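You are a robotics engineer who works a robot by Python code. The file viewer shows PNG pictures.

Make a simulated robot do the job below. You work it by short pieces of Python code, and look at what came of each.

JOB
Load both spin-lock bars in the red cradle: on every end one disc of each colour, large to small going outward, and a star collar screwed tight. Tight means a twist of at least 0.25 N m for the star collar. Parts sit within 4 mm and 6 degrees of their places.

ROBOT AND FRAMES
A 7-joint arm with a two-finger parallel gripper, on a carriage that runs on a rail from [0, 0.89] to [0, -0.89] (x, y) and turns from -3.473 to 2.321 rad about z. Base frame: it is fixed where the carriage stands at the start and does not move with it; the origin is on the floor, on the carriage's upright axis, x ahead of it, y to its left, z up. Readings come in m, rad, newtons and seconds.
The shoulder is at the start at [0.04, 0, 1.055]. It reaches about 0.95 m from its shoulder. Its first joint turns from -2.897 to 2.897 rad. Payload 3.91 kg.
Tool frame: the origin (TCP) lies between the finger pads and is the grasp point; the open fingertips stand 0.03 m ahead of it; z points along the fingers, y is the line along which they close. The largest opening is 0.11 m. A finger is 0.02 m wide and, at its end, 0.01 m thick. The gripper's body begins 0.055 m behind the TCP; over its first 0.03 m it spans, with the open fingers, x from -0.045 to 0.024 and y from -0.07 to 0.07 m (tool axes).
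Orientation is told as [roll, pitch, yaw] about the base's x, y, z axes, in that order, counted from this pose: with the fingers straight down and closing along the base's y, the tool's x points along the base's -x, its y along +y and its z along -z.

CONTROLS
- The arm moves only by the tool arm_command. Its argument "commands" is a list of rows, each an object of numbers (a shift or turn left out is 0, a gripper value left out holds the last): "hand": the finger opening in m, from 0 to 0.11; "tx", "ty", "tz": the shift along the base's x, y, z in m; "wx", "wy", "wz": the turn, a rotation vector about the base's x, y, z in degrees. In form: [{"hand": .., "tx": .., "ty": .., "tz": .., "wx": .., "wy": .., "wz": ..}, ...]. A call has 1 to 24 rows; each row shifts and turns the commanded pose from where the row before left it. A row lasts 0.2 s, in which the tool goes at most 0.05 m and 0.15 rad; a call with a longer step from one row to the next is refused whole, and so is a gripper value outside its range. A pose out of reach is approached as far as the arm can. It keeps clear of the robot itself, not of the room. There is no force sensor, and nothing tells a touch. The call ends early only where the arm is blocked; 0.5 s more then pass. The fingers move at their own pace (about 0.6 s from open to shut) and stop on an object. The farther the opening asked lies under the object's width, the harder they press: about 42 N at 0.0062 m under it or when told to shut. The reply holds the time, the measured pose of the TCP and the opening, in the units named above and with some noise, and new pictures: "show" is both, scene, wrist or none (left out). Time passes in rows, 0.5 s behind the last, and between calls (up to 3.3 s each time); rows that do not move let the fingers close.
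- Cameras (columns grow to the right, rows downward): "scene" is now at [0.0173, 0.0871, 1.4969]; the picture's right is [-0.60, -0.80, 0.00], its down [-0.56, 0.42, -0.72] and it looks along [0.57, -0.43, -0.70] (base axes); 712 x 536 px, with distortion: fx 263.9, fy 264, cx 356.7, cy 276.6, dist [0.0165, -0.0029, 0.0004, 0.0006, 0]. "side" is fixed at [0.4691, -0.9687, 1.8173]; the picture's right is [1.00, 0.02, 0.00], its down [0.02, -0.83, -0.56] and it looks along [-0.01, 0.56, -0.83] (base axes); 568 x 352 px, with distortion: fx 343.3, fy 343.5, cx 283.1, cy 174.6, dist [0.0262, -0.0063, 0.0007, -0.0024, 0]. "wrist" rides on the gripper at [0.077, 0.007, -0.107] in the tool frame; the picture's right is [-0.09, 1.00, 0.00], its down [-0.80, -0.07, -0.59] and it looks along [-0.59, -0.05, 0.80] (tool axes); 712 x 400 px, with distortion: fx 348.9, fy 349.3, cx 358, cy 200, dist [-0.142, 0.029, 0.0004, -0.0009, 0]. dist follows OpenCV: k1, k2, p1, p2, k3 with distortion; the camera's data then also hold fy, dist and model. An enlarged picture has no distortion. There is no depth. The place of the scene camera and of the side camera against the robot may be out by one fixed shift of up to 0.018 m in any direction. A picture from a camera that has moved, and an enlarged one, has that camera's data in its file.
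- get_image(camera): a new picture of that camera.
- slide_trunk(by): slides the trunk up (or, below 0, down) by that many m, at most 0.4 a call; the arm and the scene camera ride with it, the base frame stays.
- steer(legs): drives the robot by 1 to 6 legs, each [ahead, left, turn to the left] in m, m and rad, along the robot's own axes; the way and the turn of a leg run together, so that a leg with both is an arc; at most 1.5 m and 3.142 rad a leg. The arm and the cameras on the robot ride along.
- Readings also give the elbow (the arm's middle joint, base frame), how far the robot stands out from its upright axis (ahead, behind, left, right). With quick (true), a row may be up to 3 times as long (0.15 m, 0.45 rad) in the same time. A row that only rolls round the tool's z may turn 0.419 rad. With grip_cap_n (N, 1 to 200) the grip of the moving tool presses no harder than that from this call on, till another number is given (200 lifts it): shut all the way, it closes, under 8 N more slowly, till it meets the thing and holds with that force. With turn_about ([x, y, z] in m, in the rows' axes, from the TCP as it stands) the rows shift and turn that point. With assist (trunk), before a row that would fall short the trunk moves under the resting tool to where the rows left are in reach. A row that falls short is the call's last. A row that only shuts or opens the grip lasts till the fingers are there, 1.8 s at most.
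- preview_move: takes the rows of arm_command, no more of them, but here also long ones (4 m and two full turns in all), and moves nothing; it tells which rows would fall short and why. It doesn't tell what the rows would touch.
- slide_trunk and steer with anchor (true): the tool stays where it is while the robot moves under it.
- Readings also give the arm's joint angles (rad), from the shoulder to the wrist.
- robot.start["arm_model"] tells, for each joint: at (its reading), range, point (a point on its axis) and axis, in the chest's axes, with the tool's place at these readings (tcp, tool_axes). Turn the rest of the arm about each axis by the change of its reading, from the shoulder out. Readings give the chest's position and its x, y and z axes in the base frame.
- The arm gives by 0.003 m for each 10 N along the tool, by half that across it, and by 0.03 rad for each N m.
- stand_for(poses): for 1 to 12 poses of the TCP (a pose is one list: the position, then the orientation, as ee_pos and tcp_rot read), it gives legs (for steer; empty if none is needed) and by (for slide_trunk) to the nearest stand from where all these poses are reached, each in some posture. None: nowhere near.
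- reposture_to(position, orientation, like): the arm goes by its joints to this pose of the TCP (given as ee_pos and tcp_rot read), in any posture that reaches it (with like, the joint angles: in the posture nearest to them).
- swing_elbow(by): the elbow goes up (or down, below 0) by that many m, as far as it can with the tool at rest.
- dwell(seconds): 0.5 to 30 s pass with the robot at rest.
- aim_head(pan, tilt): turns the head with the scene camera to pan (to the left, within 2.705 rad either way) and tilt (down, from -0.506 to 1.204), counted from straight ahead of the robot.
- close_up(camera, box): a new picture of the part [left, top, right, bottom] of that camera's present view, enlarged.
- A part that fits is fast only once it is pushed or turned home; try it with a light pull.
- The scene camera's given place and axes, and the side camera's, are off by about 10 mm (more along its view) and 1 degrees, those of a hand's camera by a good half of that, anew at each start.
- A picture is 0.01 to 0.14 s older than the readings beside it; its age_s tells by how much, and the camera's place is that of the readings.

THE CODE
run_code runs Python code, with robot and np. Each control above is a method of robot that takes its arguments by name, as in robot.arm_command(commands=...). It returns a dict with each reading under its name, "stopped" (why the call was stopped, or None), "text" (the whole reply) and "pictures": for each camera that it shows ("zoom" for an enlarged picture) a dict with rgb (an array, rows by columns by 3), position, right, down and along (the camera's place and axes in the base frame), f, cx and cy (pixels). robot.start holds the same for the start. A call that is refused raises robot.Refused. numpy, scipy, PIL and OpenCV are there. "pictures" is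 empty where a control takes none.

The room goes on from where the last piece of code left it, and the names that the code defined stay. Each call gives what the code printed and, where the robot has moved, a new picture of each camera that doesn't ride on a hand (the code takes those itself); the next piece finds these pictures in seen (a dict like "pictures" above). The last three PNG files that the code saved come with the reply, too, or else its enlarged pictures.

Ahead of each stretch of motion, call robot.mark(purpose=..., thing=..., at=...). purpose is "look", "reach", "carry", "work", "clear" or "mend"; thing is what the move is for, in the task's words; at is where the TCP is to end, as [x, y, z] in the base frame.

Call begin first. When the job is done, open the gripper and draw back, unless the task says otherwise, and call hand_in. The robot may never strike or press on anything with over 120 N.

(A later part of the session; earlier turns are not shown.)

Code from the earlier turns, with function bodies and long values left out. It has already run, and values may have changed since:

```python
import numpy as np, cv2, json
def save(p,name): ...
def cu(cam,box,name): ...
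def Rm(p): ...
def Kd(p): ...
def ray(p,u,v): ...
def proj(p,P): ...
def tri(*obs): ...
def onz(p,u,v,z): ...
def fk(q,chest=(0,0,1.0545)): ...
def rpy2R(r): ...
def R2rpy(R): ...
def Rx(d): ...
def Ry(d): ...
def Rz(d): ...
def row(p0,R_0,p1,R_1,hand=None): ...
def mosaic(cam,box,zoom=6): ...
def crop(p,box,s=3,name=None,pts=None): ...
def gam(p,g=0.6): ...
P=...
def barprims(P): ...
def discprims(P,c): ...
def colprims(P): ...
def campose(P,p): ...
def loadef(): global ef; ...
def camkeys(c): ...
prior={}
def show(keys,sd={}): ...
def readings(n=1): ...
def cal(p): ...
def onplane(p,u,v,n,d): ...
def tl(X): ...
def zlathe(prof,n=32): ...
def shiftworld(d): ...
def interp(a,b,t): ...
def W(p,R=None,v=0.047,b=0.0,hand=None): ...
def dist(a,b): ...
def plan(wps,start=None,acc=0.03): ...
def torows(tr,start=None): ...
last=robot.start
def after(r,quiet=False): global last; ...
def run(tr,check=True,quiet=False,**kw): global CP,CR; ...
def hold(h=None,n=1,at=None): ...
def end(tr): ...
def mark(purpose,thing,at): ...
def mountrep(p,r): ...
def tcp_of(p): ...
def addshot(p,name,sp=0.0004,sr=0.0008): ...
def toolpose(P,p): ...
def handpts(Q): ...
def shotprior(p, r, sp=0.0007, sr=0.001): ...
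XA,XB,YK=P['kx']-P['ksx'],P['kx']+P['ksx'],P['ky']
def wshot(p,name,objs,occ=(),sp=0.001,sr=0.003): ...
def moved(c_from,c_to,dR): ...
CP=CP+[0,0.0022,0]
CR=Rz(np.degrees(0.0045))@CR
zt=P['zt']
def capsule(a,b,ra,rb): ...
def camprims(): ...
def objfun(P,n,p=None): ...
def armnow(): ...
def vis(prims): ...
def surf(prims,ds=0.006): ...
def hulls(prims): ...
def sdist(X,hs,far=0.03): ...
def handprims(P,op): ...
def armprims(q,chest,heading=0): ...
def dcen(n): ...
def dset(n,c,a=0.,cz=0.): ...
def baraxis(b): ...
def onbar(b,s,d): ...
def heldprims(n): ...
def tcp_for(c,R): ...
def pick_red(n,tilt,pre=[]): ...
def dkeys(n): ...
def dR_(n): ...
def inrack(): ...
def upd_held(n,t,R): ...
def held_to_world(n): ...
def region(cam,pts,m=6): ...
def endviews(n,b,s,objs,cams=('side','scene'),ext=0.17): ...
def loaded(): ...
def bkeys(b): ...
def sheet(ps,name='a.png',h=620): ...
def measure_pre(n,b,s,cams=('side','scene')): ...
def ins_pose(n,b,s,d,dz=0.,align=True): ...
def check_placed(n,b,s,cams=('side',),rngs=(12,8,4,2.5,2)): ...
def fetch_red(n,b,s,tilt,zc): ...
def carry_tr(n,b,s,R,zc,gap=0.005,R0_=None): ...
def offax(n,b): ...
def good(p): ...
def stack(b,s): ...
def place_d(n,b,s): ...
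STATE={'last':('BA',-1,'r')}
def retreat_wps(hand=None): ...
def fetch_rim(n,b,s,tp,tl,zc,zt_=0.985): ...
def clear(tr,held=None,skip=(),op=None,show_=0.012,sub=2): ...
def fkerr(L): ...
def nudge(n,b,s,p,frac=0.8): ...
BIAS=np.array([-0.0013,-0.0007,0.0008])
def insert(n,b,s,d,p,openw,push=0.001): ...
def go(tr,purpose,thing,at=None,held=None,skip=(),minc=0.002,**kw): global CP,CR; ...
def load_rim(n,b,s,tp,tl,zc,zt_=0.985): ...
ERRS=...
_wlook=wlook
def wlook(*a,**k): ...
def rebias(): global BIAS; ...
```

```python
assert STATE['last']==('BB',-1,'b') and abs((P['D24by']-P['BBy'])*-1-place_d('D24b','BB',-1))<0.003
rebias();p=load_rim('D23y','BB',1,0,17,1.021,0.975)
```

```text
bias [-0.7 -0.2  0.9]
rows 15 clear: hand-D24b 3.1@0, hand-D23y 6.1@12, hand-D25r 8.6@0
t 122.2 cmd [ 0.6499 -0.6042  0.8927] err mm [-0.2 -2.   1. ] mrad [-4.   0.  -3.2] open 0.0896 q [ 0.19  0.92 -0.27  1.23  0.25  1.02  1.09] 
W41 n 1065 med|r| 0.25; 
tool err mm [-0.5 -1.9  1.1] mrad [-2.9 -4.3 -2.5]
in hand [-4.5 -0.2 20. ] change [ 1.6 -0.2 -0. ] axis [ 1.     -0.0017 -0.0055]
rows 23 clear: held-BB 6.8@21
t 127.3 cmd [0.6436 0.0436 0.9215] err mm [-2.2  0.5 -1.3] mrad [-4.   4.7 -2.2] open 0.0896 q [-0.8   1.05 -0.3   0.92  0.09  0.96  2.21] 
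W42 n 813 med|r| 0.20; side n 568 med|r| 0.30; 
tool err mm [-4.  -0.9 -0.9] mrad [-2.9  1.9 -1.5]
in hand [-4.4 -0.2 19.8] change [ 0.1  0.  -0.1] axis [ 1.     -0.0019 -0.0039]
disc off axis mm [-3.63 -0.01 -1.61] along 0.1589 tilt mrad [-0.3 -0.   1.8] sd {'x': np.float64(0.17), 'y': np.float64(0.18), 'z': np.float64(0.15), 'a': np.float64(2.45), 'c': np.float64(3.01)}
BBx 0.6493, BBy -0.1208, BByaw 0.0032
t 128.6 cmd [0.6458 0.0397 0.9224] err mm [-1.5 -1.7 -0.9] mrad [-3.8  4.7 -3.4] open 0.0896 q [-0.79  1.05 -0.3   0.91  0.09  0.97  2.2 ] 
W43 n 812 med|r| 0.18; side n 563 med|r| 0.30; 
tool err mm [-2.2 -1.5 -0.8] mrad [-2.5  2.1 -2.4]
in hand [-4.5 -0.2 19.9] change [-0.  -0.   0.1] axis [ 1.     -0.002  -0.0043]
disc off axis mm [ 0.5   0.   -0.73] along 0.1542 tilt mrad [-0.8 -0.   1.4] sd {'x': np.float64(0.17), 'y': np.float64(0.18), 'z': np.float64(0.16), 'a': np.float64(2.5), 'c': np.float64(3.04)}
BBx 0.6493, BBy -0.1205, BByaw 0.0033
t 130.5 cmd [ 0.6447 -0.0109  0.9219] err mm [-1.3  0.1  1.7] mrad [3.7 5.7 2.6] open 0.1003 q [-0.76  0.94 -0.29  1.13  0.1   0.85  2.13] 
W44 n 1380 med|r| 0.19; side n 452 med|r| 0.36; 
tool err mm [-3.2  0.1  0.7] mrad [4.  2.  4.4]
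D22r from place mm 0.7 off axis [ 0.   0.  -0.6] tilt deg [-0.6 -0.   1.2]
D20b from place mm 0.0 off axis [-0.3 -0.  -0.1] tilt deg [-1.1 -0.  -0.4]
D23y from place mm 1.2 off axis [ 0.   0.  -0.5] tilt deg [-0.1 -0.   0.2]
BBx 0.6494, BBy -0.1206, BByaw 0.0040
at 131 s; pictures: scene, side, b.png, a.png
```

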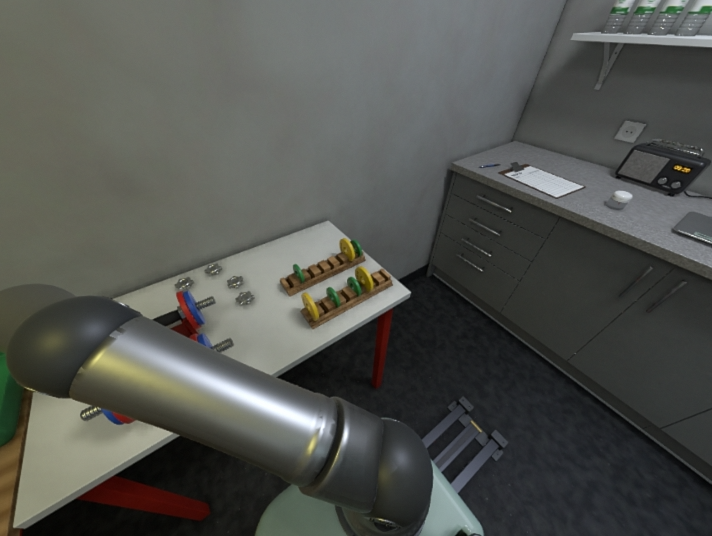

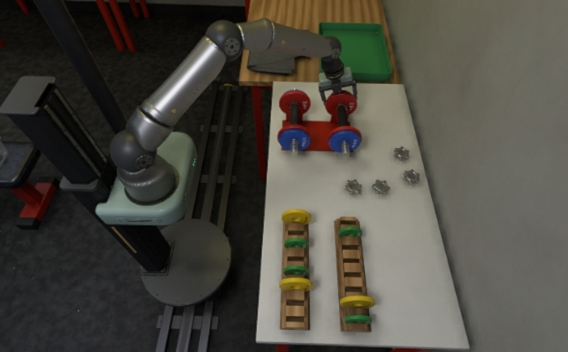

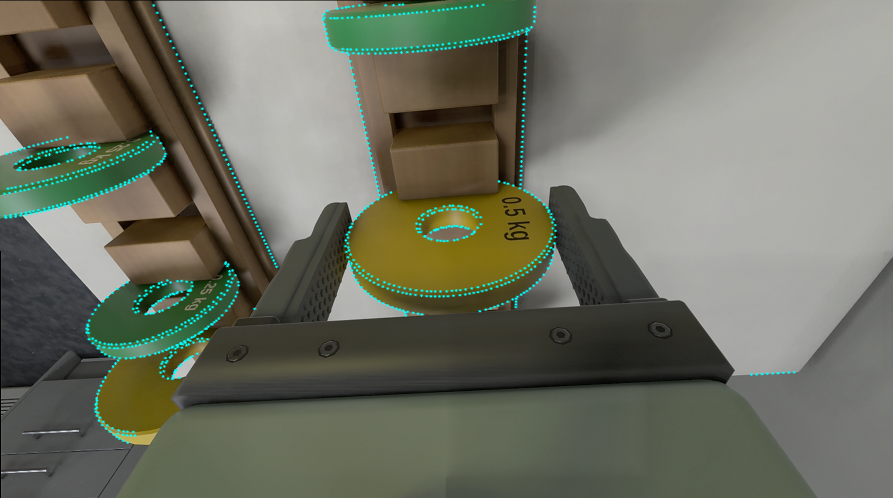

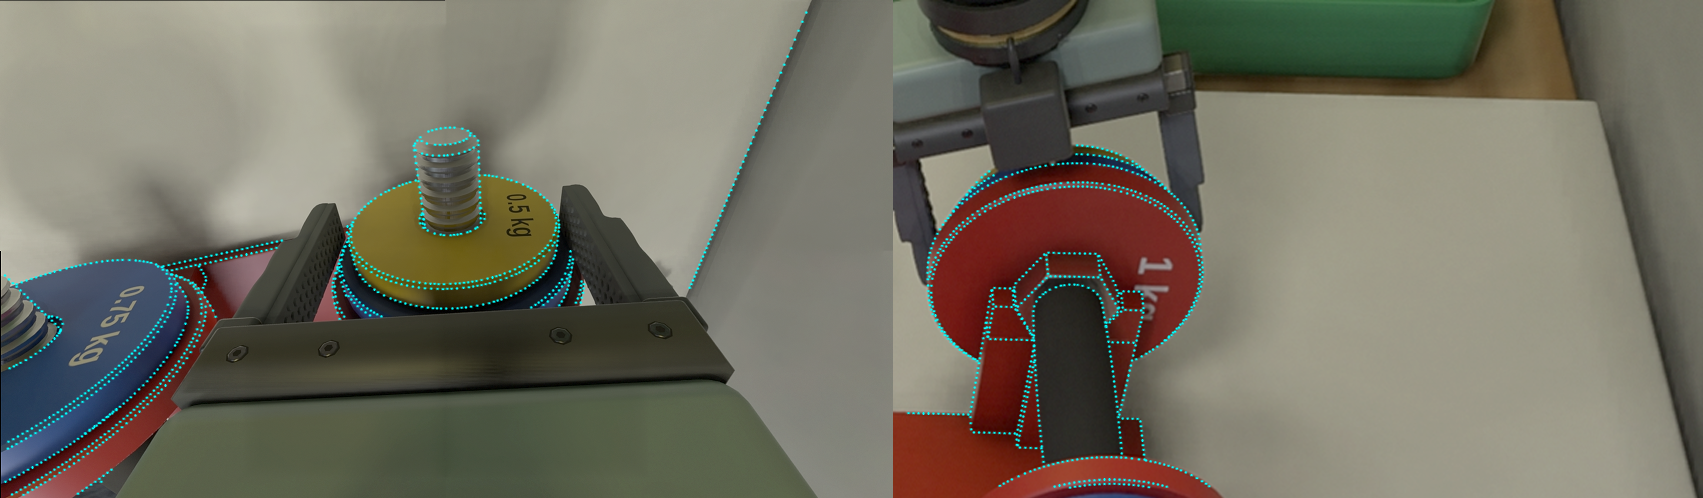

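```python
rebias();p=load_rim('D26y','BB',-1,5,5,0.965,0.96)
```

```text
bias [-1.4 -0.6  0.4]
rows 24 clear: hand-D20b 1.9@0, hand-D23y 4.8@0, hand-D26y 6.1@21
t 136.3 cmd [ 0.6489 -0.7361  0.8931] err mm [-0.3 -1.6  1.1] mrad [-4.  -7.7 -1.2] open 0.089 q [ 0.43  1.03 -0.23  1.02  0.28  1.04  0.9 ] 
W45 n 1010 med|r| 0.34; 
tool err mm [-1.8 -2.   1. ] mrad [ -2.8   0.9 -10.7]
in hand [ 7.3 -0.2 19.4] change [ 1.2 -0.2 -0.6] axis [ 1.     -0.0012 -0.0057]
rows 16 clear: held-BB 6.8@14
t 139.8 cmd [ 0.6499 -0.287   0.9222] err mm [-2.7 -1.9  1.1] mrad [-4.   3.3 -1.2] open 0.089 q [-0.34  0.76 -0.26  1.45  0.21  0.87  1.6 ] 
W46 n 1248 med|r| 0.72; side n 196 med|r| 0.43; 
tool err mm [-2.6 -1.3  1. ] mrad [-14.4  -4.1  -1.2]
in hand [ 7.1 -0.2 19.9] change [-0.3 -0.   0.5] axis [ 0.9998 -0.0004 -0.0187]
disc off axis mm [-0.93 -0.    0.01] along 0.16 tilt mrad [-4.2 -0.   2.4] sd {'x': np.float64(0.12), 'y': np.float64(0.12), 'z': np.float64(0.18), 'a': np.float64(2.79), 'c': np.float64(2.5)}
BBx 0.6493, BBy -0.1214, BByaw 0.0032
Traceback (most recent call last):
  File "code56", line 1, in <module>
    rebias();p=load_rim('D26y','BB',-1,5,5,0.965,0.96)
               ~~~~~~~~^^^^^^^^^^^^^^^^^^^^^^^^^^^^^^^
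  File "code52", line 15, in load_rim
    assert good(p) and offax(n,b)<0.006
           ^^^^^^^^^^^^^^^^^^^^^^^^^^^^
AssertionError
at 140 s; pictures: scene, side, b.png, a.png
```

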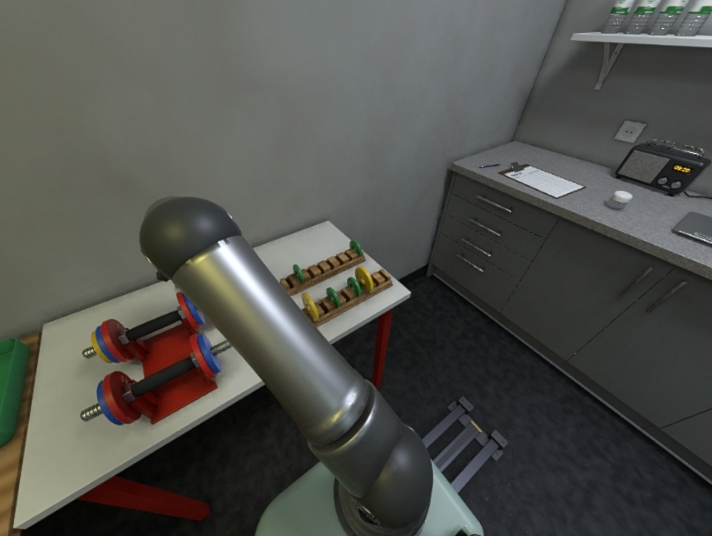

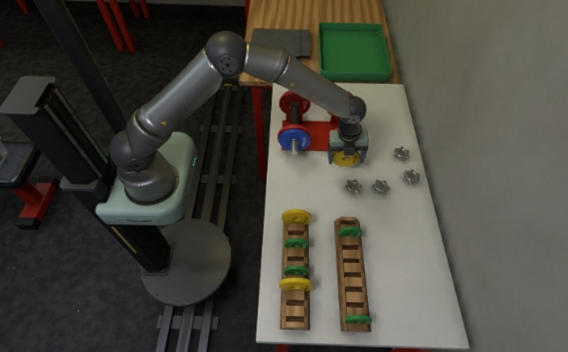

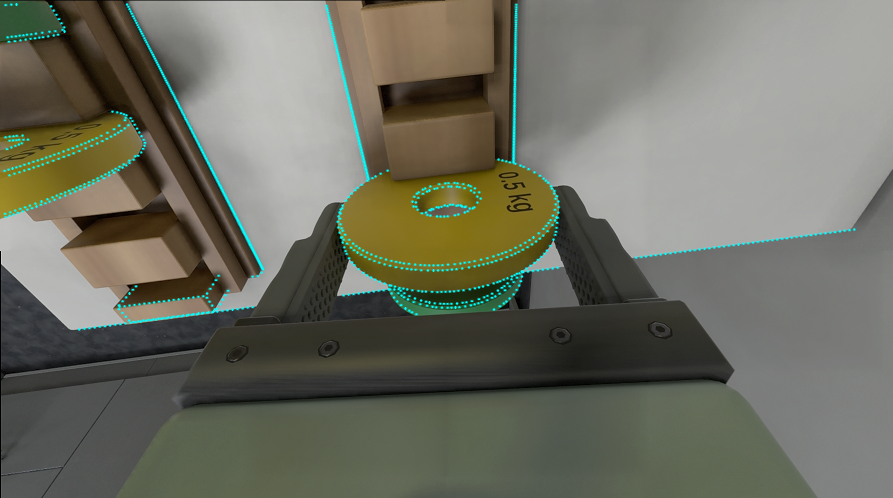

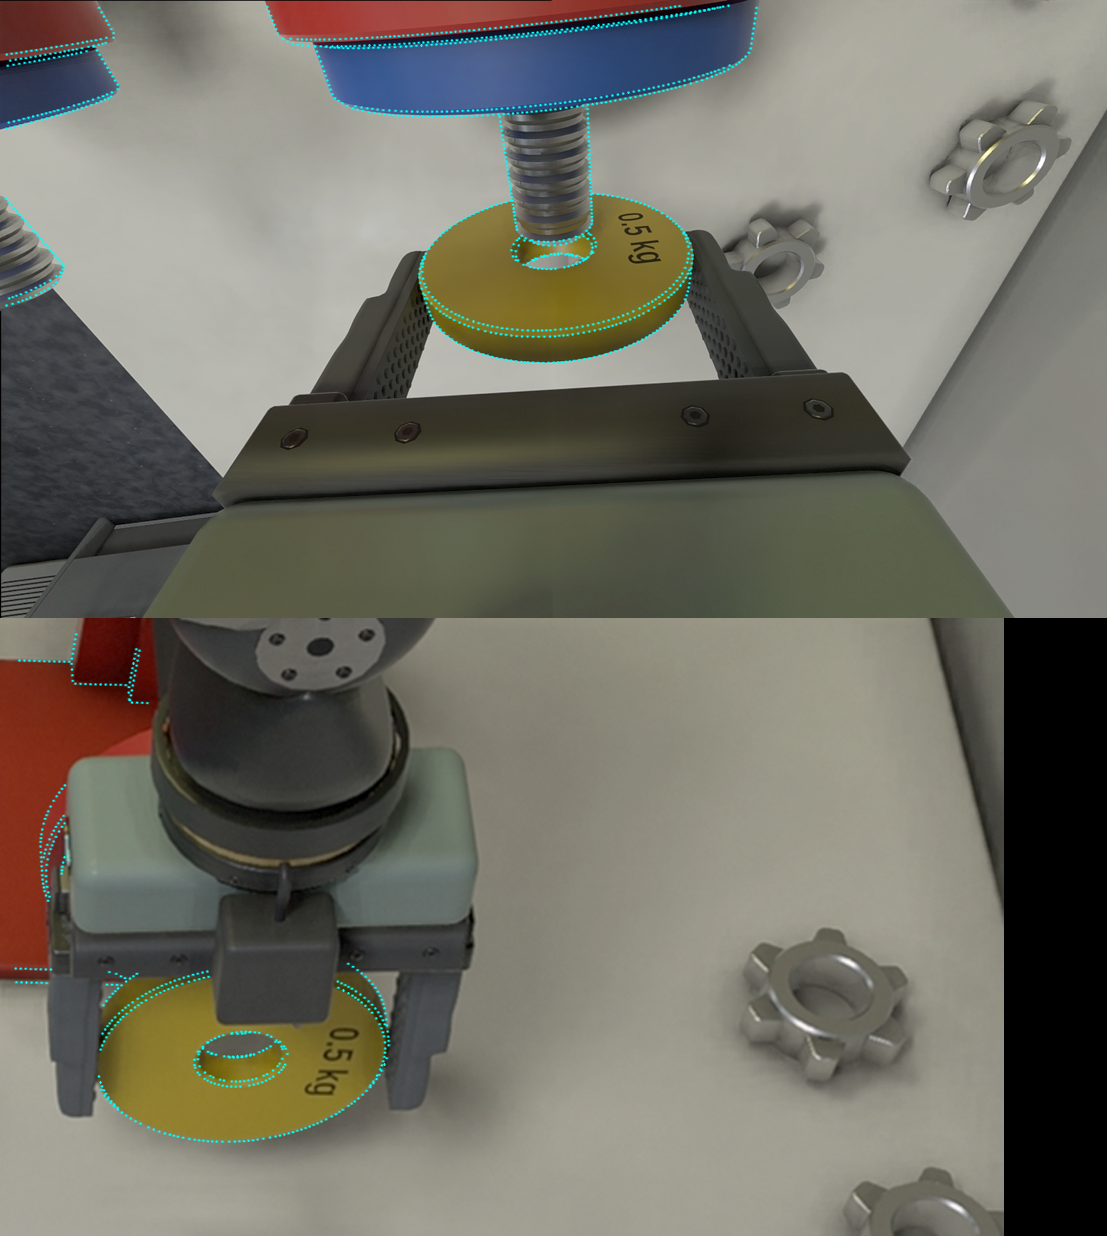

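```python
COLS=['C1','C2','C3','C4']
def loosekeys(ds):
    ks=[]
    for d in ds:
        b='BA' if P[d+'x']<0.56 else 'BB';s=np.sign(P[d+'y']-YK);c=onbar(b,s,(P[d+'y']-P[b+'y'])*s)
        ks+=[d+a for a in'xyzac'];prior.update({d+'x':(c[0],0.0003),d+'z':(c[2]-0.0007-(zt+P['dz']+P['R'+d[3]]),0.0002),d+'y':(P[d+'y'],0.001),d+'a':(0,0.015),d+'c':(0,0.015)})
    return ks
def measure_pre(n,b,s,cams=('side',)):
    held_to_world(n);objs=['cradle','BA','BB']+loaded()+COLS
    ov=endviews(n,b,s,objs,cams);nb=[d for d in loaded() if d!=n and (P[d+'y']-YK)*s>0]
    p,t,R=wlook(objs+['table'],dkeys(n)+bkeys(b)+loosekeys(nb),others=ov);upd_held(n,t,R)
    c,a=baraxis(b);d=dcen(n)-c;al=d@a;e=d-al*a
    print('disc off axis mm',(e*1000).round(2),'along',round(al*s,4),'tilt mrad',(np.cross(dR_(n)[:,1],a)*1000).round(1));show([b+'x',b+'y',b+'yaw'])
    sheet([p]+ov,h=500);return p,t,R
ERRS.pop();n='D26y';p,t,R=measure_pre(n,'BB',-1)
for d in loaded():show([d+a for a in'yac'])
```

```text
W47 n 1697 med|r| 0.24; side n 418 med|r| 0.34; 
tool err mm [-2.7 -1.5 -0.3] mrad [-3.2 -0.5 -3.5]
in hand [ 7.4 -0.2 19.4] change [ 0.3  0.1 -0.5] axis [ 0.9999 -0.0008 -0.0143]
disc off axis mm [-0.95 -0.   -0.64] along 0.1601 tilt mrad [-11.   -0.    4.3]
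BBx 0.6493, BBy -0.1210, BByaw 0.0029
D11ry -0.0394, D11ra 0.0007, D11rc -0.0026
D13by -0.0262, D13ba 0.0010, D13bc -0.0041
D16ry -0.2013, D16ra 0.0025, D16rc -0.0079
D17by -0.2138, D17ba -0.0002, D17bc 0.0008
D20by -0.0268, D20ba 0.0200, D20bc 0.0118
D22ry -0.0393, D22ra 0.0100, D22rc -0.0171
D23yy -0.0135, D23ya 0.0022, D23yc 0.0008
D24by -0.2149, D24ba 0.0013, D24bc 0.0036
D25ry -0.2019, D25ra 0.0157, D25rc 0.0067
D26yy -0.2811, D26ya 0.0110, D26yc -0.0014
at 140 s; pictures: a.png
```

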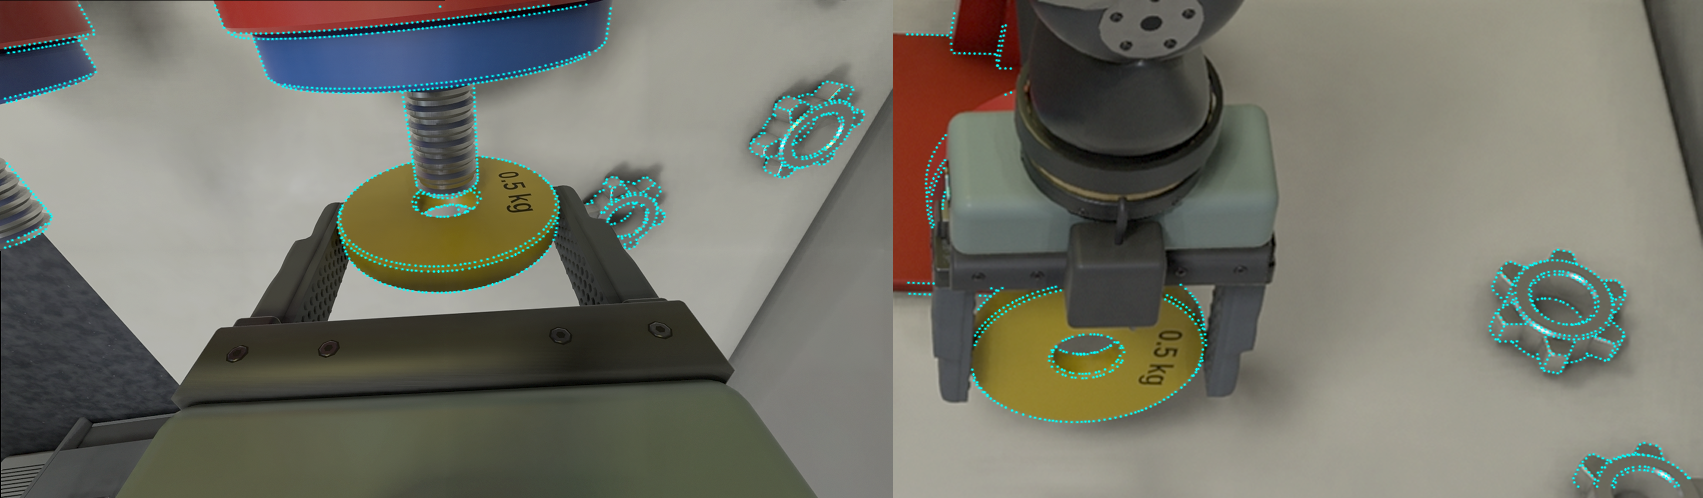

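```python
insert(n,'BB',-1,place_d(n,'BB',-1),p,0.10);p=check_placed(n,'BB',-1)
assert abs((P[n+'y']-P['BBy'])*-1-place_d(n,'BB',-1))<0.003
rebias();p=load_rim('D10y','BA',1,0,0,1.021,0.96)
```

```text
t 141.9 cmd [ 0.6501 -0.2324  0.9222] err mm [-1.9 -0.8  0.8] mrad [-8.3  0.3 -4.2] open 0.1002 q [-0.43  0.79 -0.27  1.4   0.2   0.9   1.71] 
W48 n 1712 med|r| 0.30; side n 226 med|r| 0.24; 
tool err mm [-3.6 -0.9 -0.2] mrad [-4.8 -2.3 -5.7]
D25r from place mm 0.7 off axis [ 0.1  0.  -1. ] tilt deg [-0.1 -0.   0.1]
D24b from place mm -0.0 off axis [ 0.2  0.  -0.7] tilt deg [-0.7 -0.   0. ]
D26y from place mm 0.3 off axis [ 0.   0.  -0.8] tilt deg [0.2 0.  0. ]
BBx 0.6491, BBy -0.1209, BByaw 0.0034
bias [-2.  -1.2  0. ]
rows 13 clear: hand-D26y 5.0@0, hand-D10y 6.1@10, hand-D24b 8.8@0
t 145.4 cmd [ 0.4915 -0.4832  0.8934] err mm [-1.6 -1.4 -0.6] mrad [ 0.   0.  -0.2] open 0.0895 q [-0.04  0.53 -0.3   2.01  0.25  0.64  1.16] 
W49 n 811 med|r| 0.23; 
tool err mm [-2.2 -1.1 -0.6] mrad [-4.5  0.5 -2.1]
in hand [-6.4 -0.2 19.1] change [-0.2 -0.2 -0.9] axis [ 1.     -0.0021 -0.0078]
rows 21 clear: held-BA 6.8@19
t 149.9 cmd [0.4821 0.0472 0.9223] err mm [-1.6 -2.6  0.9] mrad [ 1.   3.  -1.2] open 0.0895 q [-0.83  0.8  -0.08  1.35  0.07  1.    2.31] 
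W50 n 1310 med|r| 0.16; side n 984 med|r| 0.33; 
tool err mm [-2.3 -2.5  1. ] mrad [-0.8  4.7 -1.1]
in hand [-6.3 -0.1 18.9] change [ 0.1  0.  -0.2] axis [ 1.     -0.0033 -0.0012]
disc off axis mm [-0.03  0.    1.13] along 0.1586 tilt mrad [-0.5  0.  -2.7]
BAx 0.4795, BAy -0.1202, BAyaw -0.0006
t 152.0 cmd [ 0.482  -0.0079  0.9212] err mm [-2.3 -0.8  0.7] mrad [1.3 3.  0.7] open 0.0997 q [-0.77  0.71 -0.09  1.52  0.08  0.91  2.23] 
W51 n 1762 med|r| 0.23; side n 878 med|r| 0.35; 
tool err mm [-2.8 -1.5  0.5] mrad [ 1.6  1.2 -0. ]
D11r from place mm 0.7 off axis [-0.   0.  -0.6] tilt deg [ 0.  -0.  -0.1]
D13b from place mm 0.2 off axis [-0.   0.  -0.5] tilt deg [ 0.1 -0.  -0. ]
D10y from place mm -0.1 off axis [-0.1  0.  -0.6] tilt deg [-0.   0.  -0.1]
BAx 0.4795, BAy -0.1204, BAyaw -0.0001
at 152 s; pictures: scene, side, b.png, a.png
```

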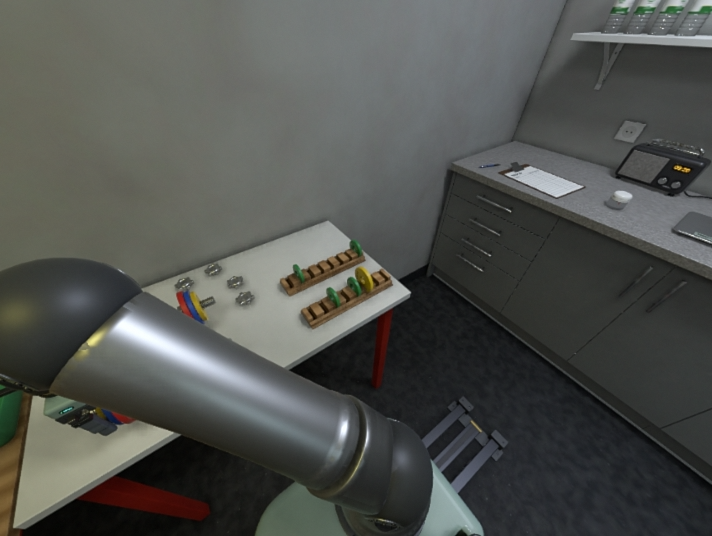

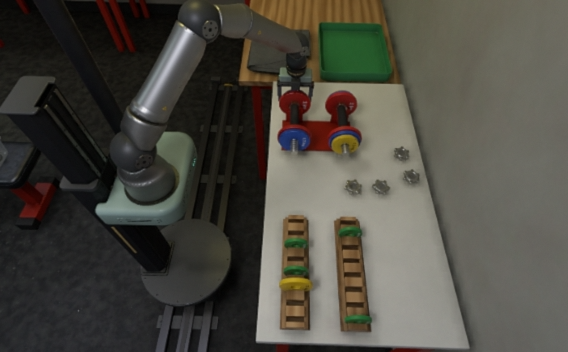

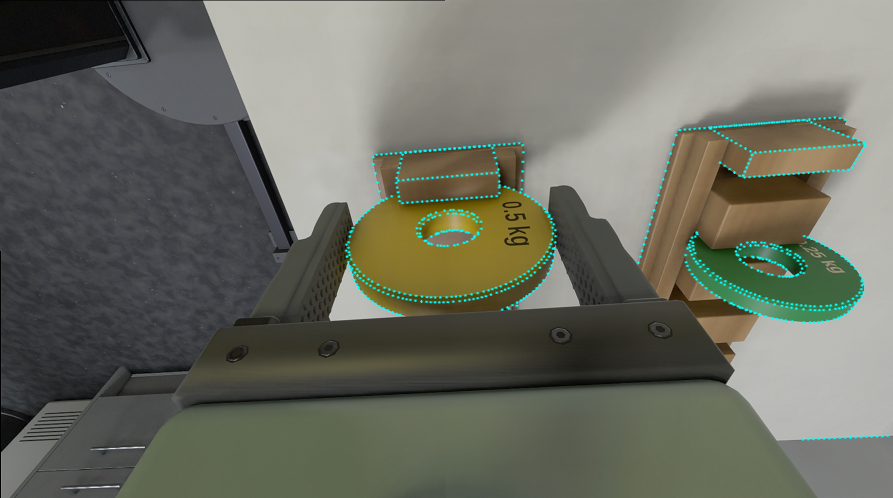

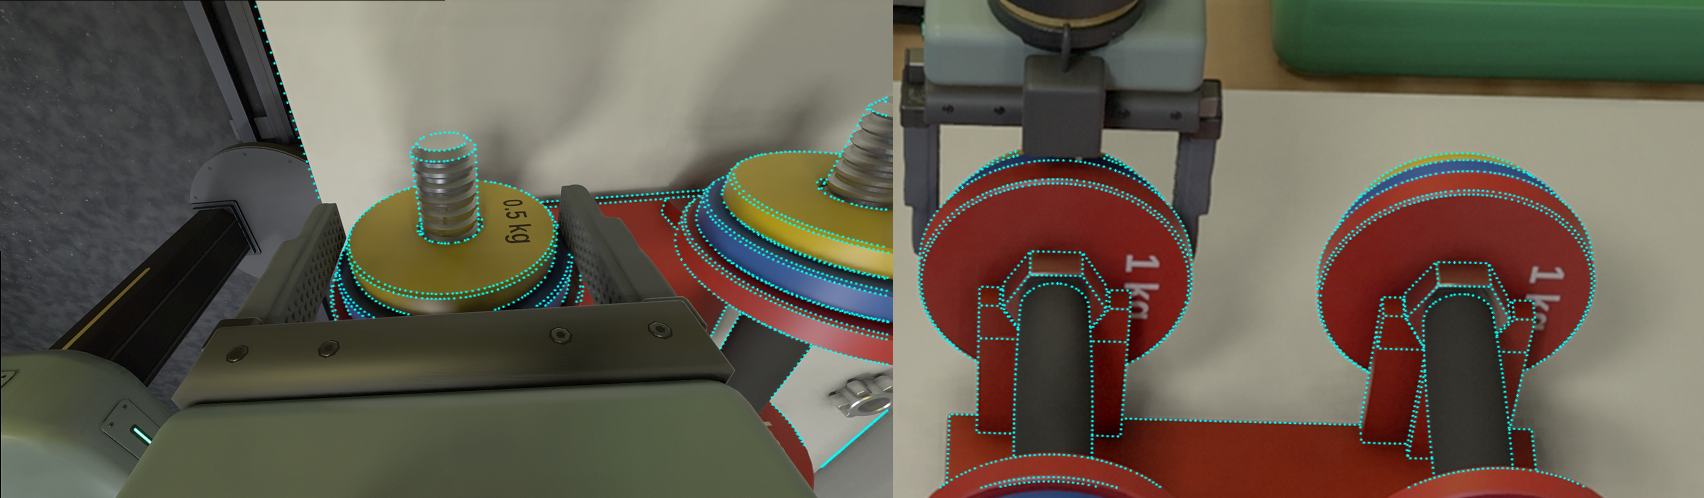

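```python
def home(n,b,s):return abs((P[n+'y']-P[b+'y'])*s-place_d(n,b,s))<0.003
rebias();p=load_rim('D15y','BA',-1,0,0,0.96,0.96);assert home('D15y','BA',-1)
rebias();p=load_rim('D12g','BA',1,0,0,1.011,0.945)
```

```text
bias [-2.5 -1.4  0.1]
rows 23 clear: hand-D13b 3.9@0, hand-D10y 5.1@0, hand-D15y 6.1@20
t 157.5 cmd [ 0.4919 -0.6952  0.8934] err mm [-3.4 -1.2 -0.7] mrad [-4.  -4.  -2.2] open 0.0894 q [ 0.38  0.69 -0.3   1.7   0.27  0.78  0.77] 
W52 n 982 med|r| 0.33; 
tool err mm [-3.2 -2.3 -1.2] mrad [-4.8 -3.8 -2.5]
in hand [ 7.3 -0.2 18.4] change [ 1.1 -0.2 -1.6] axis [ 1.     -0.0012 -0.0034]
rows 15 clear: held-BA 6.8@13
t 160.8 cmd [ 0.4822 -0.2859  0.9215] err mm [-1.7 -1.5 -2.8] mrad [-4.  -2.  -2.2] open 0.0894 q [-0.39  0.45 -0.19  2.02  0.13  0.68  1.69] 
W53 n 1527 med|r| 0.24; side n 738 med|r| 0.22; 
tool err mm [-3.  -1.9 -2. ] mrad [-5.  -2.2 -1.7]
in hand [ 7.4 -0.2 18.2] change [ 0.1  0.  -0.2] axis [ 1.     -0.0001 -0.0015]
disc off axis mm [-0.34  0.   -1.97] along 0.1601 tilt mrad [ 3.5 -0.   1.2]
BAx 0.4795, BAy -0.1205, BAyaw -0.0004
t 162.9 cmd [ 0.4823 -0.2314  0.922 ] err mm [-2.2 -2.5 -0.4] mrad [-8.4 -2.  -3. ] open 0.0997 q [-0.5   0.48 -0.19  1.97  0.12  0.71  1.81] 
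W54 n 1931 med|r| 0.34; side n 812 med|r| 0.25; 
tool err mm [-2.6 -2.  -0.5] mrad [-3.2 -3.2 -3.3]
D16r from place mm 0.3 off axis [-0.1  0.  -1.1] tilt deg [-0.1  0.   0.1]
D17b from place mm -0.5 off axis [-0.   0.  -0.7] tilt deg [-0.6  0.  -0.1]
D15y from place mm -0.3 off axis [ 0.  -0.  -0.8] tilt deg [ 0.3 -0.   0. ]
BAx 0.4795, BAy -0.1203, BAyaw -0.0006
bias [-2.7 -1.6 -0.2]
rows 13 clear: hand-D15y 5.1@0, hand-D12g 6.3@10, hand-D17b 9.7@0
t 166.4 cmd [ 0.4922 -0.562   0.8819] err mm [-1.9 -3.8  2.1] mrad [-4.  -4.  -0.2] open 0.0696 q [ 0.15  0.59 -0.28  1.93  0.25  0.65  1.  ] 
W55 n 538 med|r| 0.23; 
tool err mm [-3.  -2.1  0.9] mrad [-2.5 -7.2 -2.6]
in hand [-5.8 -0.2 21.3] change [ 1.2 -0.2  1.3] axis [ 1.      0.0006 -0.0048]
rows 22 clear: held-BA 6.8@20
t 171.0 cmd [0.4825 0.0458 0.9247] err mm [-1.9  0.4  0.2] mrad [-2.  -4.  -2.2] open 0.0696 q [-0.81  0.79 -0.05  1.35  0.04  1.    2.33] 
W56 n 1389 med|r| 0.18; side n 981 med|r| 0.32; 
tool err mm [-2.4 -1.1  0.2] mrad [-1.2 -3.1  2. ]
in hand [-5.7 -0.1 21.2] change [ 0.1  0.  -0.1] axis [ 1.     -0.0005 -0.0054]
disc off axis mm [ 0.51 -0.    0.48] along 0.1594 tilt mrad [-4.2  0.  -2.8]
BAx 0.4795, BAy -0.1204, BAyaw -0.0003
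t 173.2 cmd [0.4822 0.0027 0.9239] err mm [-2.2 -1.  -0.7] mrad [-0.1  1.   1.8] open 0.0793 q [-0.76  0.72 -0.05  1.49  0.04  0.93  2.27] 
W57 n 1690 med|r| 0.17; side n 891 med|r| 0.30; 
tool err mm [-3.1 -1.1 -1.1] mrad [ 0.6 -0.7  3.7]
D11r from place mm 0.8 off axis [ 0.1  0.  -0.6] tilt deg [-0.1 -0.   0. ]
D13b from place mm 0.2 off axis [ 0.   0.  -0.5] tilt deg [0.1 0.  0. ]
D10y from place mm -0.2 off axis [-0.  -0.  -0.5] tilt deg [ 0.   0.  -0.1]
D12g from place mm 0.3 off axis [ 0.   0.  -0.4] tilt deg [-0.1 -0.  -0.1]
BAx 0.4795, BAy -0.1206, BAyaw 0.0002
at 173 s; pictures: scene, side, b.png, a.png
```

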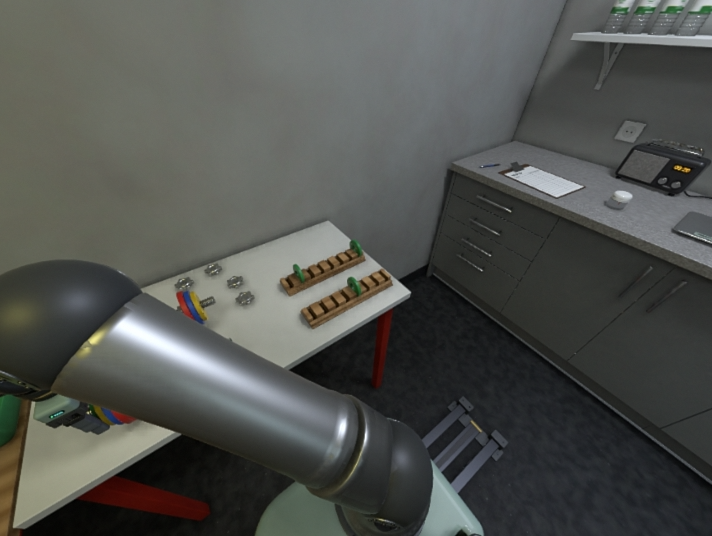

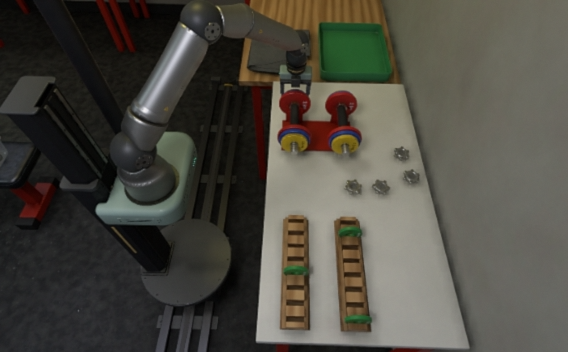

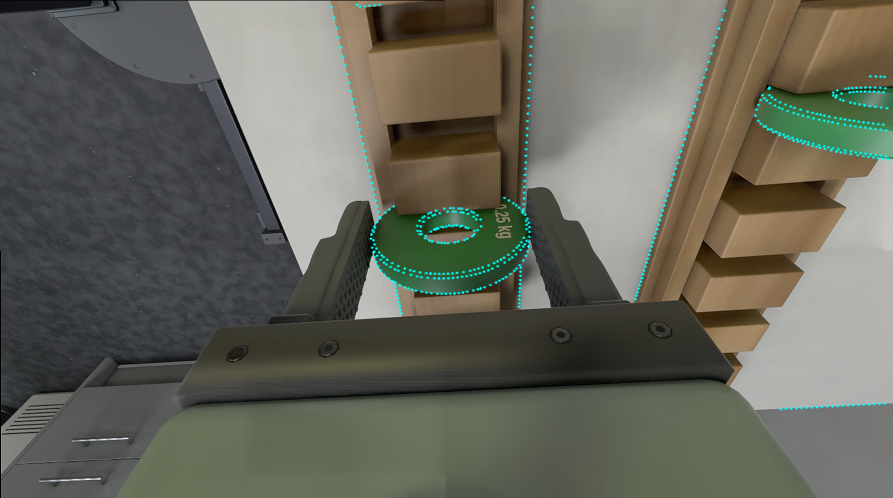

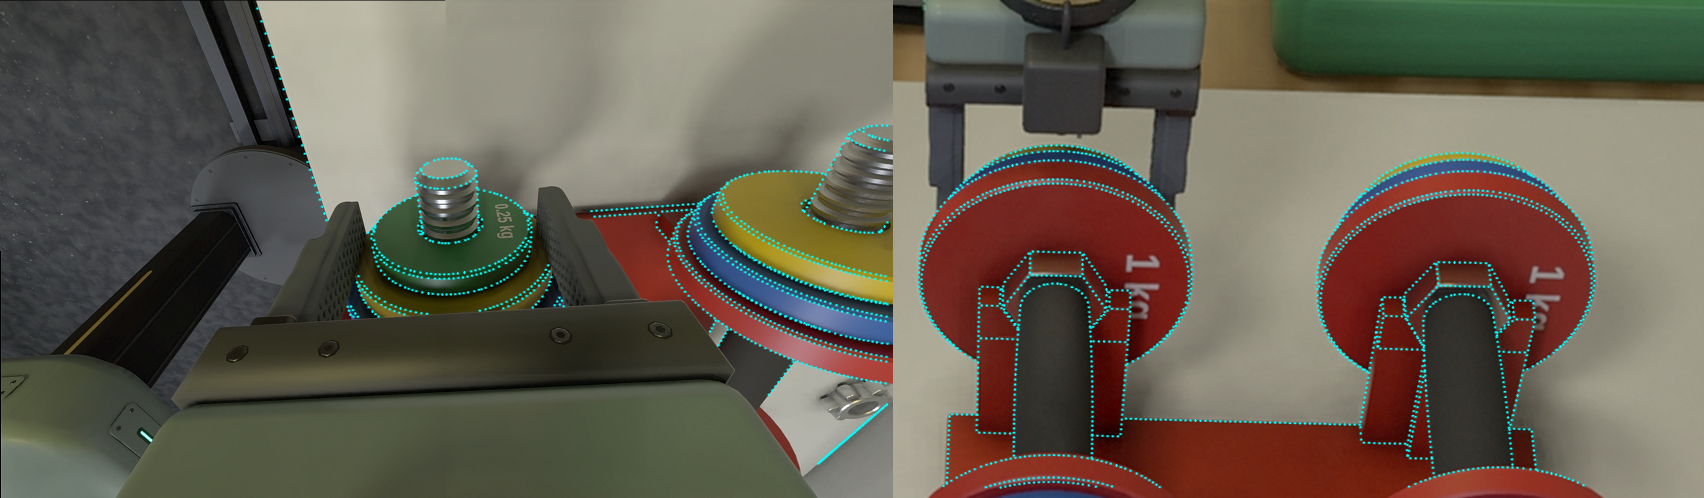

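```python
rebias();p=load_rim('D14g','BA',-1,0,0,0.92,0.945);assert home('D14g','BA',-1)
rebias();p=load_rim('D21g','BB',1,0,17,1.011,0.945)
```

```text
bias [-2.8 -1.7 -0.3]
rows 22 clear: hand-D10y 3.0@0, hand-D12g 4.7@0, hand-D14g 6.3@19
t 178.5 cmd [ 0.4921 -0.6557  0.8822] err mm [-3.  -1.6  0.8] mrad [-5.   1.  -0.2] open 0.0693 q [ 0.36  0.66 -0.23  1.78  0.21  0.72  0.87] 
W58 n 600 med|r| 0.18; 
tool err mm [-3.  -0.2 -0.7] mrad [-7.  -3.8 -0.4]
in hand [ 6.  -0.2 19.9] change [-0.9 -0.2 -0.1] axis [ 1.     -0.0003 -0.0066]
rows 14 clear: held-BA 6.8@12
t 181.5 cmd [ 0.4825 -0.2838  0.9234] err mm [-1.3 -1.7 -0.7] mrad [-5.   1.  -0.2] open 0.0693 q [-0.4   0.45 -0.2   2.01  0.13  0.69  1.7 ] 
W59 n 1825 med|r| 0.24; side n 735 med|r| 0.23; 
tool err mm [-1.9 -1.3 -1.3] mrad [-6.6 -0.6 -0.2]
in hand [ 5.9 -0.2 20.2] change [-0.2 -0.   0.3] axis [ 1.      0.0012 -0.0032]
disc off axis mm [ 0.98 -0.   -1.33] along 0.1587 tilt mrad [ 3.4 -0.   1.2]
BAx 0.4794, BAy -0.1206, BAyaw -0.0002
t 183.5 cmd [ 0.482  -0.2405  0.9238] err mm [-1.4 -0.8 -1.1] mrad [-9.4  0.  -2. ] open 0.0793 q [-0.48  0.47 -0.19  1.98  0.12  0.71  1.79] 
W60 n 1916 med|r| 0.34; side n 782 med|r| 0.24; 
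tool err mm [-3.1 -1.2 -1.8] mrad [-4.4 -1.  -1.9]
D16r from place mm 0.2 off axis [-0.  0. -1.] tilt deg [-0.2  0.   0. ]
D17b from place mm -0.3 off axis [ 0.  -0.  -0.6] tilt deg [ 0.2 -0.  -0. ]
D15y from place mm -0.6 off axis [ 0.1 -0.  -0.7] tilt deg [-0.3  0.   0. ]
D14g from place mm -0.6 off axis [-0.   0.  -0.6] tilt deg [ 0.2 -0.  -0.1]
BAx 0.4795, BAy -0.1204, BAyaw -0.0012
bias [-2.8 -1.5 -0.7]
rows 13 clear: hand-D14g 4.7@0, hand-D21g 6.3@10, hand-D15y 7.3@0
t 187.1 cmd [ 0.652  -0.5221  0.8826] err mm [-1.9 -2.2 -3. ] mrad [ 0.   0.  -1.2] open 0.0692 q [ 0.09  0.88 -0.22  1.35  0.2   0.93  1.23] 
W61 n 562 med|r| 0.20; 
tool err mm [-2.3 -2.3 -3.1] mrad [-4.4 -1.8 -1.9]
in hand [-6.5 -0.1 17.3] change [ 0.5 -0.1 -2.7] axis [ 1.     -0.0013 -0.0036]
rows 21 clear: held-BB 6.8@19
t 191.6 cmd [0.6465 0.0459 0.9205] err mm [-3.6 -2.8 -1.5] mrad [-1.   1.7 -7.2] open 0.0692 q [-0.79  1.06 -0.28  0.9   0.07  0.97  2.22] 
W62 n 957 med|r| 0.17; side n 568 med|r| 0.27; 
tool err mm [-4.1 -1.8 -1.7] mrad [ 3.5 -0.9 -1.6]
in hand [-6.7 -0.1 17.5] change [-0.2 -0.   0.2] axis [ 1.     -0.0011 -0.0031]
disc off axis mm [-1.32 -0.   -1.19] along 0.1582 tilt mrad [-6.1 -0.   3. ]
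BBx 0.6492, BBy -0.1207, BByaw 0.0033
t 193.5 cmd [0.6473 0.0033 0.9208] err mm [-2.6 -0.8 -1. ] mrad [-4.7  0.7 -1.3] open 0.0792 q [-0.76  0.98 -0.28  1.06  0.06  0.88  2.17] 
W63 n 1401 med|r| 0.27; side n 483 med|r| 0.28; 
tool err mm [-4.1 -0.5 -2.1] mrad [-0.3 -1.4  2.3]
D22r from place mm 0.6 off axis [ 0.3  0.  -0.6] tilt deg [-0.2 -0.   1. ]
D20b from place mm 1.0 off axis [ 0.2  0.  -0.6] tilt deg [ 0.4  0.  -0.3]
D23y from place mm 0.9 off axis [-0.1 -0.  -0.8] tilt deg [ 0.2  0.  -0. ]
D21g from place mm 1.2 off axis [-0.1 -0.  -0.5] tilt deg [-0.3 -0.   0.2]
BBx 0.6493, BBy -0.1207, BByaw 0.0071
at 194 s; pictures: scene, side, b.png, a.png
```

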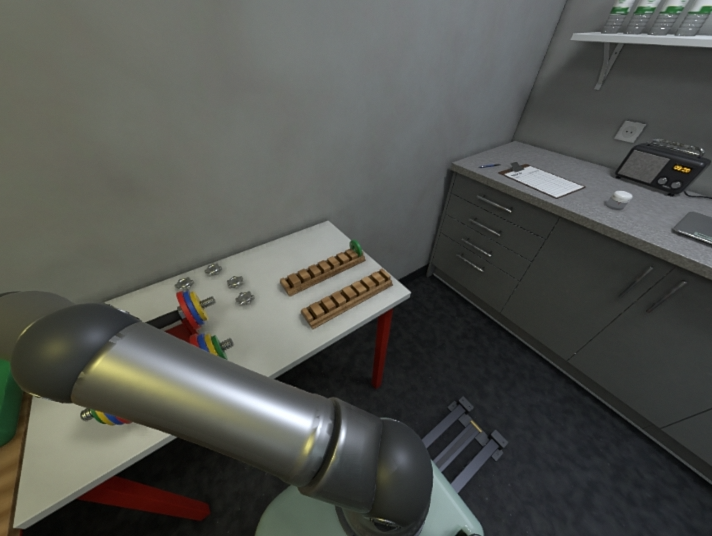

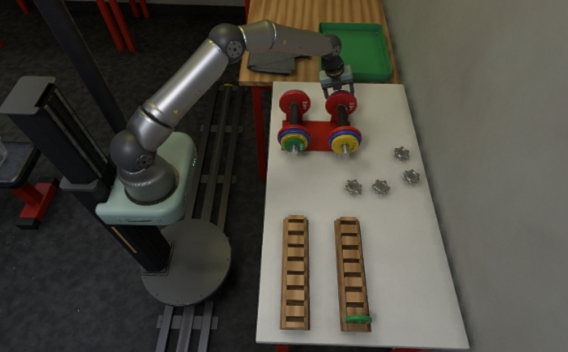

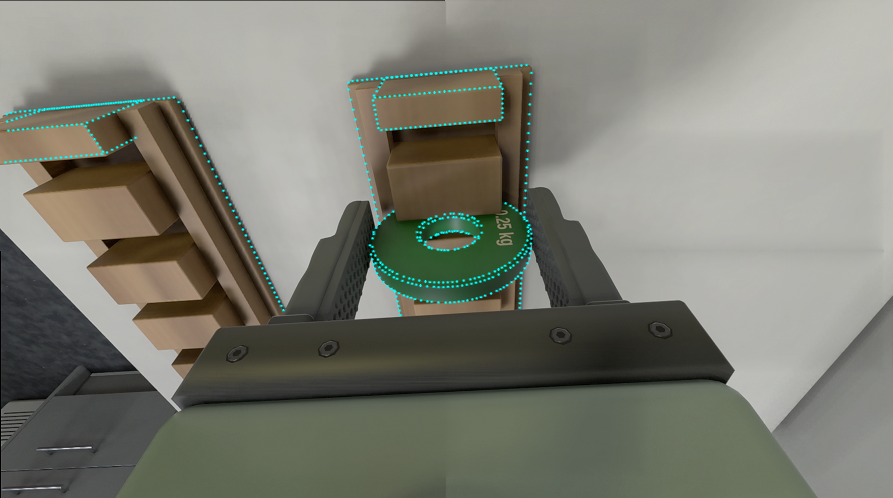

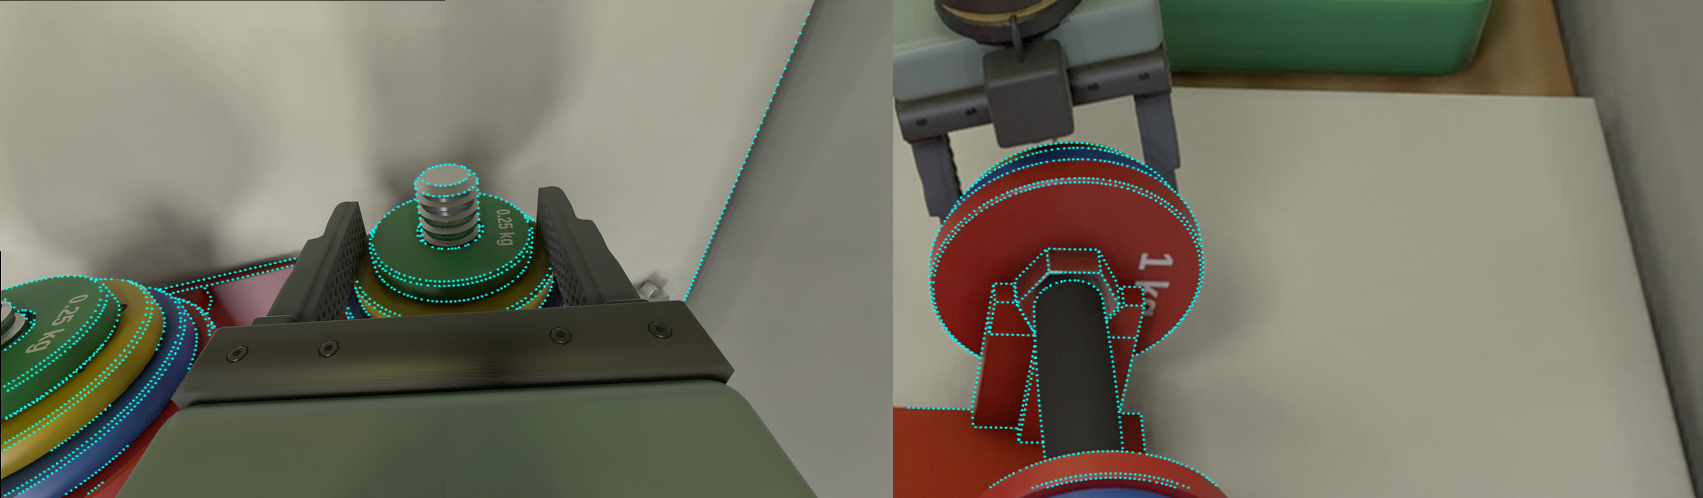

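```python
def rebias():
    global BIAS
    BIAS=np.mean(ERRS[-6:],axis=0);print('bias',(BIAS*1000).round(1))
rebias();p=load_rim('D27g','BB',-1,6,3,0.92,0.945)
```

```text
bias [-3.1 -1.2 -1.8]
rows 25 clear: hand-D23y 3.0@0, hand-D21g 3.9@0, hand-D27g 6.2@22
t 196.6 cmd [ 0.6314 -0.4336  0.9801] err mm [-1.7 -1.2 -2.1] mrad [-0.2 -1.  -0.2] open 0.0814 q [-0.07  0.58 -0.21  1.62  0.19  0.78  1.35] 
t 199.9 cmd [ 0.6503 -0.7763  0.8837] err mm [-1.9 -1.4  0.4] mrad [-2.  -1.3 -4.2] open 0.0691 q [ 0.5   1.1  -0.2   0.87  0.26  1.09  0.88] 
W64 n 421 med|r| 0.21; 
tool err mm [-3.8 -1.9  0.6] mrad [-9.3 -0.7 -3.9]
in hand [ 7.7 -0.1 21.5] change [ 0.8 -0.1  1.5] axis [ 1.     -0.001  -0.0083]
rows 16 clear: held-BB 6.8@14
t 203.4 cmd [ 0.6525 -0.286   0.9265] err mm [-2.5 -0.9 -2.2] mrad [-3.   0.4  3.8] open 0.0691 q [-0.3   0.77 -0.21  1.41  0.17  0.92  1.63] 
W65 n 2107 med|r| 0.26; side n 438 med|r| 0.35; 
tool err mm [-3.7 -2.  -1.6] mrad [-2.3  0.1  1.1]
in hand [ 7.5 -0.2 21.9] change [-0.2 -0.1  0.4] axis [ 1.     -0.0004 -0.0084]
disc off axis mm [-0.29 -0.   -0.26] along 0.1594 tilt mrad [-6.  -0.   3.5]
BBx 0.6492, BBy -0.1212, BByaw 0.0055
t 205.6 cmd [ 0.6523 -0.2431  0.9265] err mm [-4.3 -1.3 -0.1] mrad [-5.8  4.4  0.3] open 0.0791 q [-0.37  0.8  -0.22  1.36  0.17  0.95  1.7 ] 
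W66 n 1982 med|r| 0.34; side n 224 med|r| 0.26; 
tool err mm [-4.  -1.4 -0.5] mrad [-2.8  1.8 -1.6]
D25r from place mm 0.6 off axis [ 0.   0.  -0.9] tilt deg [-0.1 -0.   0.1]
D24b from place mm 0.2 off axis [-0.  -0.  -0.7] tilt deg [-0.3 -0.   0.3]
D26y from place mm -0.0 off axis [-0.  -0.  -0.7] tilt deg [-0.5 -0.  -0. ]
D27g from place mm 0.2 off axis [ 0.1  0.  -0.5] tilt deg [0.1 0.  0. ]
BBx 0.6491, BBy -0.1210, BByaw 0.0045
at 206 s; pictures: scene, side, b.png, a.png
```

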